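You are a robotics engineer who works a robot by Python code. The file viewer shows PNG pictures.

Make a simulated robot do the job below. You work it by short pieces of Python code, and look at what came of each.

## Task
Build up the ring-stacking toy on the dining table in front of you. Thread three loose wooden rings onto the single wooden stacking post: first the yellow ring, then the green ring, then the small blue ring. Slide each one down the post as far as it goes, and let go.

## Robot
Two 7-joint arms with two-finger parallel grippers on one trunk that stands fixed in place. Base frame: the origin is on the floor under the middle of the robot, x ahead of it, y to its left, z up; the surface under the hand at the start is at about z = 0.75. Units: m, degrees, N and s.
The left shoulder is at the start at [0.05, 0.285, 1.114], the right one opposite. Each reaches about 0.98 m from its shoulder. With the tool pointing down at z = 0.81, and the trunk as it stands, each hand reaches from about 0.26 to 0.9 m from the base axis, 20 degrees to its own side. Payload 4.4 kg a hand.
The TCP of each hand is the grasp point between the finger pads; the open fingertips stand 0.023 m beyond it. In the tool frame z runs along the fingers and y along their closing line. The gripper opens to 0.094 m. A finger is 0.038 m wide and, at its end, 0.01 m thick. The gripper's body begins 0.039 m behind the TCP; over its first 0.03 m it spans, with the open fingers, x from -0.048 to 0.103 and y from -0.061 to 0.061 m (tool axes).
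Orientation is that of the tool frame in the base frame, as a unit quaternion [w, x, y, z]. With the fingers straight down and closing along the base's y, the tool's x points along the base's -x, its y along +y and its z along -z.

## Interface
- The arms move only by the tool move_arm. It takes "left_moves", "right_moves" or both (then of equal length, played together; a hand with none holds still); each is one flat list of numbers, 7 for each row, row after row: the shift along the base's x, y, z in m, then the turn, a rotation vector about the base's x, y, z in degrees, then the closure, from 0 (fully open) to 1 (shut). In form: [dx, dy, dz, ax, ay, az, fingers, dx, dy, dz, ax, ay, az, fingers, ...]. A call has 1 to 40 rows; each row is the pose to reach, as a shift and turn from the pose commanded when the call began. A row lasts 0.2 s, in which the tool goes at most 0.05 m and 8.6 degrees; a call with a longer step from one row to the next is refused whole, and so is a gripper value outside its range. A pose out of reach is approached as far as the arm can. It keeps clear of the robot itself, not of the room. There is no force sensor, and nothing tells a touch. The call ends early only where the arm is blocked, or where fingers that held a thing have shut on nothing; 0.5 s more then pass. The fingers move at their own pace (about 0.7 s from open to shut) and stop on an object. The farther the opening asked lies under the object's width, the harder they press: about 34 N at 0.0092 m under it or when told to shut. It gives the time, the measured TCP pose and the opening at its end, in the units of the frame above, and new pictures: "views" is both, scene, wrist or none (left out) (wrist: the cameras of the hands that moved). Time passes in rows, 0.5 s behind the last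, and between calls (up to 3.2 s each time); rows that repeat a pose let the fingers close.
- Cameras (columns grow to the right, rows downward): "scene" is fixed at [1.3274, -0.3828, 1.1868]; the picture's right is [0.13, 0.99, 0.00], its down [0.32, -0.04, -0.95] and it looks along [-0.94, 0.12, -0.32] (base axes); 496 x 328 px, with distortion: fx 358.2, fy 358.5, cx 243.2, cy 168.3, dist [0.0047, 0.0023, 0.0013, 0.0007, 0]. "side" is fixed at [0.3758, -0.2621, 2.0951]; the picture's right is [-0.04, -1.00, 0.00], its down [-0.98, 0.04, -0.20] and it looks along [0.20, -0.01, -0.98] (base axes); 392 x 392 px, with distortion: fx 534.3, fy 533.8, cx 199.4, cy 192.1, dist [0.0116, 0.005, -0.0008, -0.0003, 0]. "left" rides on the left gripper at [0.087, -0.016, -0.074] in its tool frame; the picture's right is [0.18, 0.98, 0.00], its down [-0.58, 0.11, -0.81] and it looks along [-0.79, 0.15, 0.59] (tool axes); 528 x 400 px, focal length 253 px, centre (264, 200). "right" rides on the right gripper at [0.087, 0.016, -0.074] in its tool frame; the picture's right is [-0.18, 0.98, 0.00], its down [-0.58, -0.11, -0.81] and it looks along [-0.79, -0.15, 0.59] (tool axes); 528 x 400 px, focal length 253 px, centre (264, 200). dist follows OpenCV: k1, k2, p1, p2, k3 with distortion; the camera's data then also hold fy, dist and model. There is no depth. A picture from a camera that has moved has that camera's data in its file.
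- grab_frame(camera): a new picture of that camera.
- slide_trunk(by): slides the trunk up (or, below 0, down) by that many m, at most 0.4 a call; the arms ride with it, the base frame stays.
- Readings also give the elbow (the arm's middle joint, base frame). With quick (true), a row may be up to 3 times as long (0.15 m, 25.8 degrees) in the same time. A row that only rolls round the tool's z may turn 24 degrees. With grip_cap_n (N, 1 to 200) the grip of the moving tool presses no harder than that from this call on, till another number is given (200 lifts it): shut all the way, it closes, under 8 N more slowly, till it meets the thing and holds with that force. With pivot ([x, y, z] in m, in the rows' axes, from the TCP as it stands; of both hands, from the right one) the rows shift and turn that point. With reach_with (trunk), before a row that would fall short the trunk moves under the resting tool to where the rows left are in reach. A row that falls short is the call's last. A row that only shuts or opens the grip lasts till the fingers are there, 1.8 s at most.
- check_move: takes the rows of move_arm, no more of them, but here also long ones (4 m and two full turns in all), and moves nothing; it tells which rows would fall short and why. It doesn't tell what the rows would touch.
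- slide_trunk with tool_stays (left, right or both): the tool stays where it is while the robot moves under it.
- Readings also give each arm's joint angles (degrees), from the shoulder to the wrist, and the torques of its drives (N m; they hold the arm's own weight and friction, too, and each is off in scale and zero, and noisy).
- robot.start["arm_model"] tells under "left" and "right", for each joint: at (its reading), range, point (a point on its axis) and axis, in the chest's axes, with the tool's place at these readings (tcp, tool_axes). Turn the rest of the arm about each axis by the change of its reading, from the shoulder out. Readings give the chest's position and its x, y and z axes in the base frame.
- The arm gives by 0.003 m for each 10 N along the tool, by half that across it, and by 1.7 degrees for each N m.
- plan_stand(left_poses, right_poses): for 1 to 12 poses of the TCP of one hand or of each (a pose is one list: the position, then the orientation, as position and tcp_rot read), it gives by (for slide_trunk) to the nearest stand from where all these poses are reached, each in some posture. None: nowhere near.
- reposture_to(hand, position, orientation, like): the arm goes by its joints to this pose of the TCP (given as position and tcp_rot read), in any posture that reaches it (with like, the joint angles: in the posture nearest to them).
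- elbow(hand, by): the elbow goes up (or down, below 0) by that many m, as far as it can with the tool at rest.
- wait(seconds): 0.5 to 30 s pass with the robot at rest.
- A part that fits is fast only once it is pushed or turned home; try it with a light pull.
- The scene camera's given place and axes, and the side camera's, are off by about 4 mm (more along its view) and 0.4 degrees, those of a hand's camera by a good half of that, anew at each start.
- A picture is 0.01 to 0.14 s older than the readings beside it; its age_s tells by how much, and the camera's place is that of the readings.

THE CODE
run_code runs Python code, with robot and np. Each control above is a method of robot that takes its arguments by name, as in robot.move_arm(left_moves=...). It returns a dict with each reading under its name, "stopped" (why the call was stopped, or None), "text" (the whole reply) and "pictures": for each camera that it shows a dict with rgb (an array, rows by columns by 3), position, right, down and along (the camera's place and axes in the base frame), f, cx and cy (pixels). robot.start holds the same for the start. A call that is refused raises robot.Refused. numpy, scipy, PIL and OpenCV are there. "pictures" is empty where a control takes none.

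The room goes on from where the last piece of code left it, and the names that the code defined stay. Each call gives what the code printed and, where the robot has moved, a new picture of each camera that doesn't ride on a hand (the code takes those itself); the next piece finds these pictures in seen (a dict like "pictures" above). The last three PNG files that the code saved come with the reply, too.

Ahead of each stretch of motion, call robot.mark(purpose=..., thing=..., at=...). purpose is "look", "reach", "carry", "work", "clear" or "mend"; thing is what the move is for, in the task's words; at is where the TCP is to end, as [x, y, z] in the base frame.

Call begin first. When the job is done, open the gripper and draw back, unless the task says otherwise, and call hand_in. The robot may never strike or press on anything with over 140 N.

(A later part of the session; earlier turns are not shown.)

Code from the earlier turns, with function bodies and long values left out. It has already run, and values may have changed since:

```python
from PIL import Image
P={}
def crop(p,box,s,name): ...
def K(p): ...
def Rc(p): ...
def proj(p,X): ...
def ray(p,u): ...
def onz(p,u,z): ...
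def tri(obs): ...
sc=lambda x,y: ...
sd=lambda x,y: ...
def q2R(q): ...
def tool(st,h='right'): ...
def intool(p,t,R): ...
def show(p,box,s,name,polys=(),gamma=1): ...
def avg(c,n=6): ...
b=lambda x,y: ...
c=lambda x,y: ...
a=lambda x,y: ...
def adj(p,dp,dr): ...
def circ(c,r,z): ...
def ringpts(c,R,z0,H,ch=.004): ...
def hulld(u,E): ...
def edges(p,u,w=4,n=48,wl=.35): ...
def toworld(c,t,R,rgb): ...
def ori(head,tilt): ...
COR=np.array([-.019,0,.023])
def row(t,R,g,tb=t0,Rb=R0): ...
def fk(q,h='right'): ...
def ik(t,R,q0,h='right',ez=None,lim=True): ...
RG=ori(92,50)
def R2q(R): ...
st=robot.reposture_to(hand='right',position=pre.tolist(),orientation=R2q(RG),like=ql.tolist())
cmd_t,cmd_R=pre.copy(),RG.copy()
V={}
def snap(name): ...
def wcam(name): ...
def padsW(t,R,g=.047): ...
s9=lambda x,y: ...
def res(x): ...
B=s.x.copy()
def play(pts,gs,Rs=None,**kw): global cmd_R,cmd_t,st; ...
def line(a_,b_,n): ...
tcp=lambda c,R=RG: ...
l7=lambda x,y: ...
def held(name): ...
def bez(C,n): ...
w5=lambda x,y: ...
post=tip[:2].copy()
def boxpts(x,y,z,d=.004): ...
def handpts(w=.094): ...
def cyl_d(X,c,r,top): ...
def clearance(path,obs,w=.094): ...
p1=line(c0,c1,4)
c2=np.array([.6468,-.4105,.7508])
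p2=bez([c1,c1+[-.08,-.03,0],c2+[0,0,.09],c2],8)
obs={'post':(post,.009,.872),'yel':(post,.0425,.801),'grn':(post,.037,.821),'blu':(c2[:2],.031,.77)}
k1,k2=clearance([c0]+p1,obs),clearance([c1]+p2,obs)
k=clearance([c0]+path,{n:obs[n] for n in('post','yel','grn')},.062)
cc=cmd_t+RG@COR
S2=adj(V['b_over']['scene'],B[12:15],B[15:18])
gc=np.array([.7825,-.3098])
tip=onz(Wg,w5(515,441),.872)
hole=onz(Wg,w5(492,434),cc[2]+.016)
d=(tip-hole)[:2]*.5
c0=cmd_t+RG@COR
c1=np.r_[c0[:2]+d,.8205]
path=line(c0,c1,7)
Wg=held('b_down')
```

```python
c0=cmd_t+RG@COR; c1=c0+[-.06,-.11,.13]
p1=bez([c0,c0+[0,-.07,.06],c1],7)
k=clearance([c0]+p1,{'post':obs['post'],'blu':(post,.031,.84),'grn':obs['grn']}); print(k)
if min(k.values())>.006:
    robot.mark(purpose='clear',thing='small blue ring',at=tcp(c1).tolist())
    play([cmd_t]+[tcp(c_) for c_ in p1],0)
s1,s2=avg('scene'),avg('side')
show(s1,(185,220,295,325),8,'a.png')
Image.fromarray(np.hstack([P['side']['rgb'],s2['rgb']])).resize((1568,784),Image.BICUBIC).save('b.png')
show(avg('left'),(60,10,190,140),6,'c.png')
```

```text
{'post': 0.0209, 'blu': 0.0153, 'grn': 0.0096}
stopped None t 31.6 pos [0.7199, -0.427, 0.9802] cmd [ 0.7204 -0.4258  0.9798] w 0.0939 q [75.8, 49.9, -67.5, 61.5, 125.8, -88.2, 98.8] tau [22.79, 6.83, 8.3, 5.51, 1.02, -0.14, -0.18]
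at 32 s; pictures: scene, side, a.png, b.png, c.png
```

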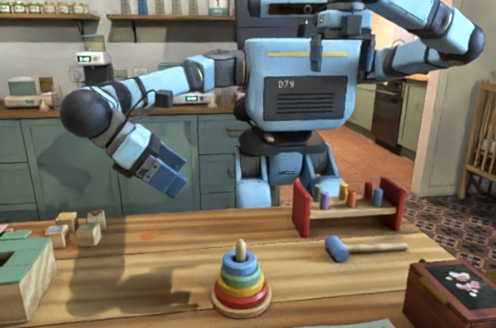

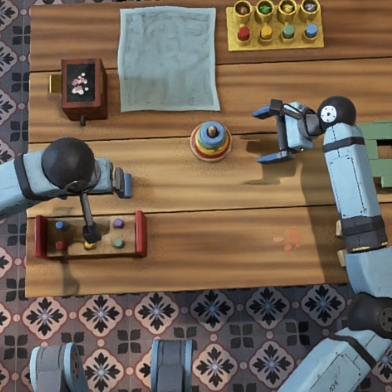

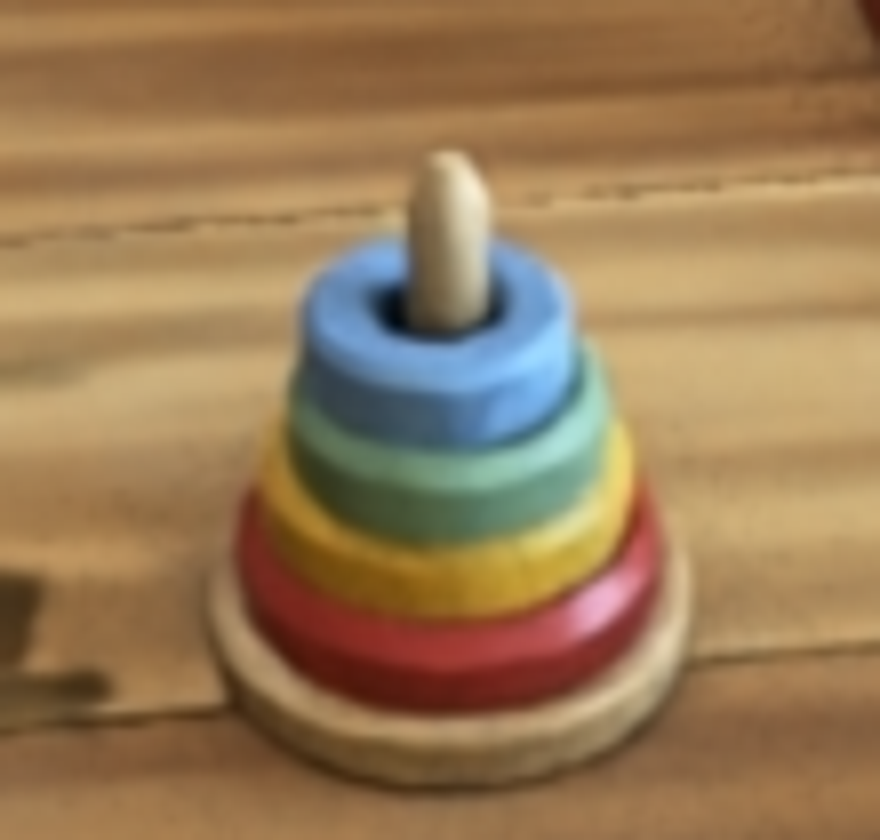

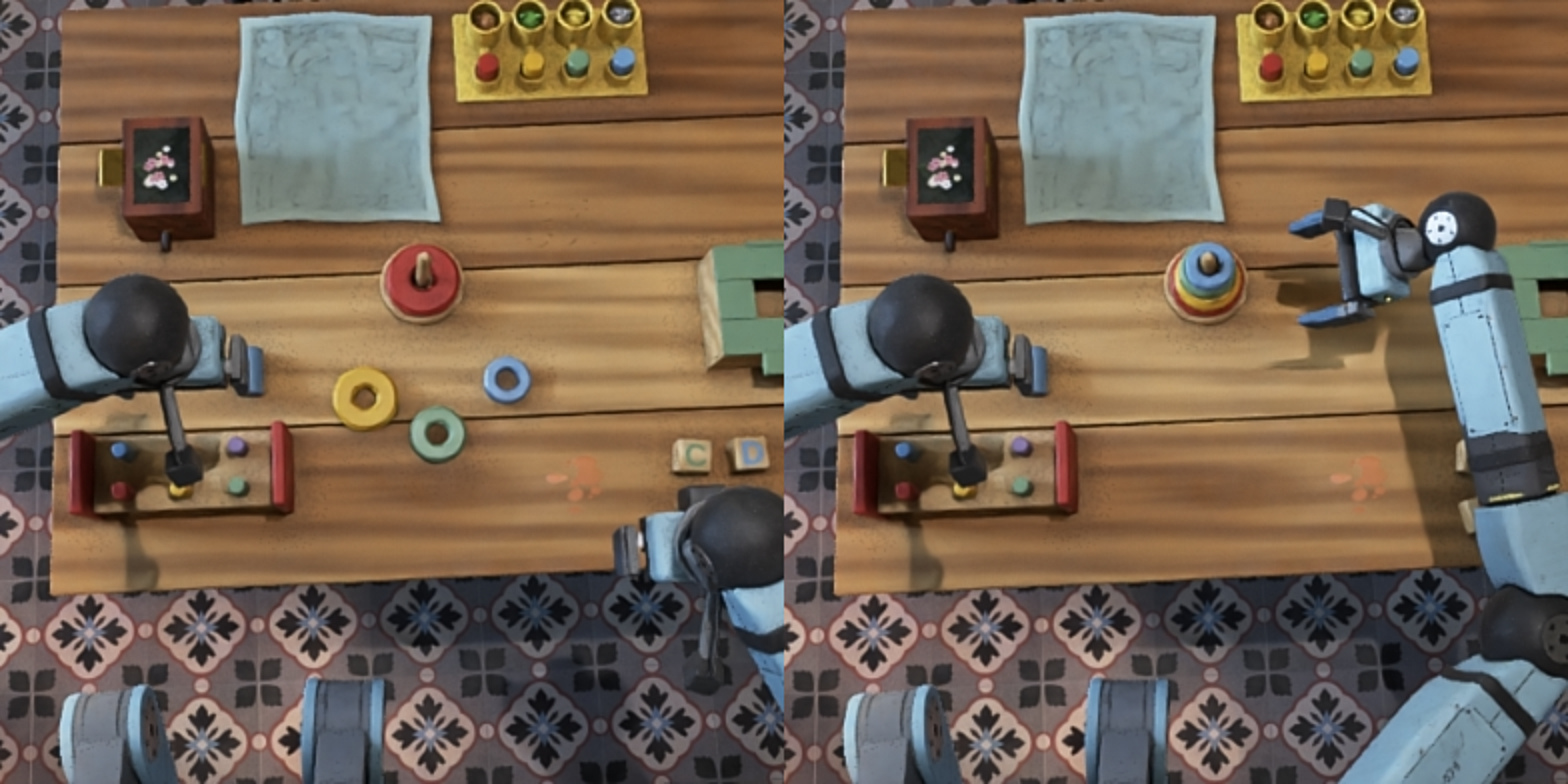

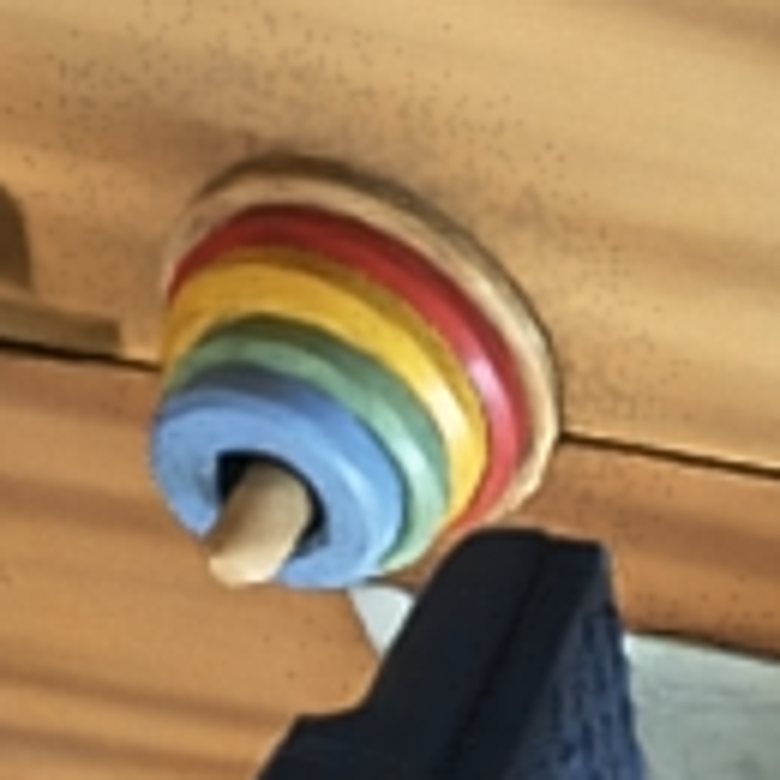

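Request:
hand_in()

```text
Handed in.
```

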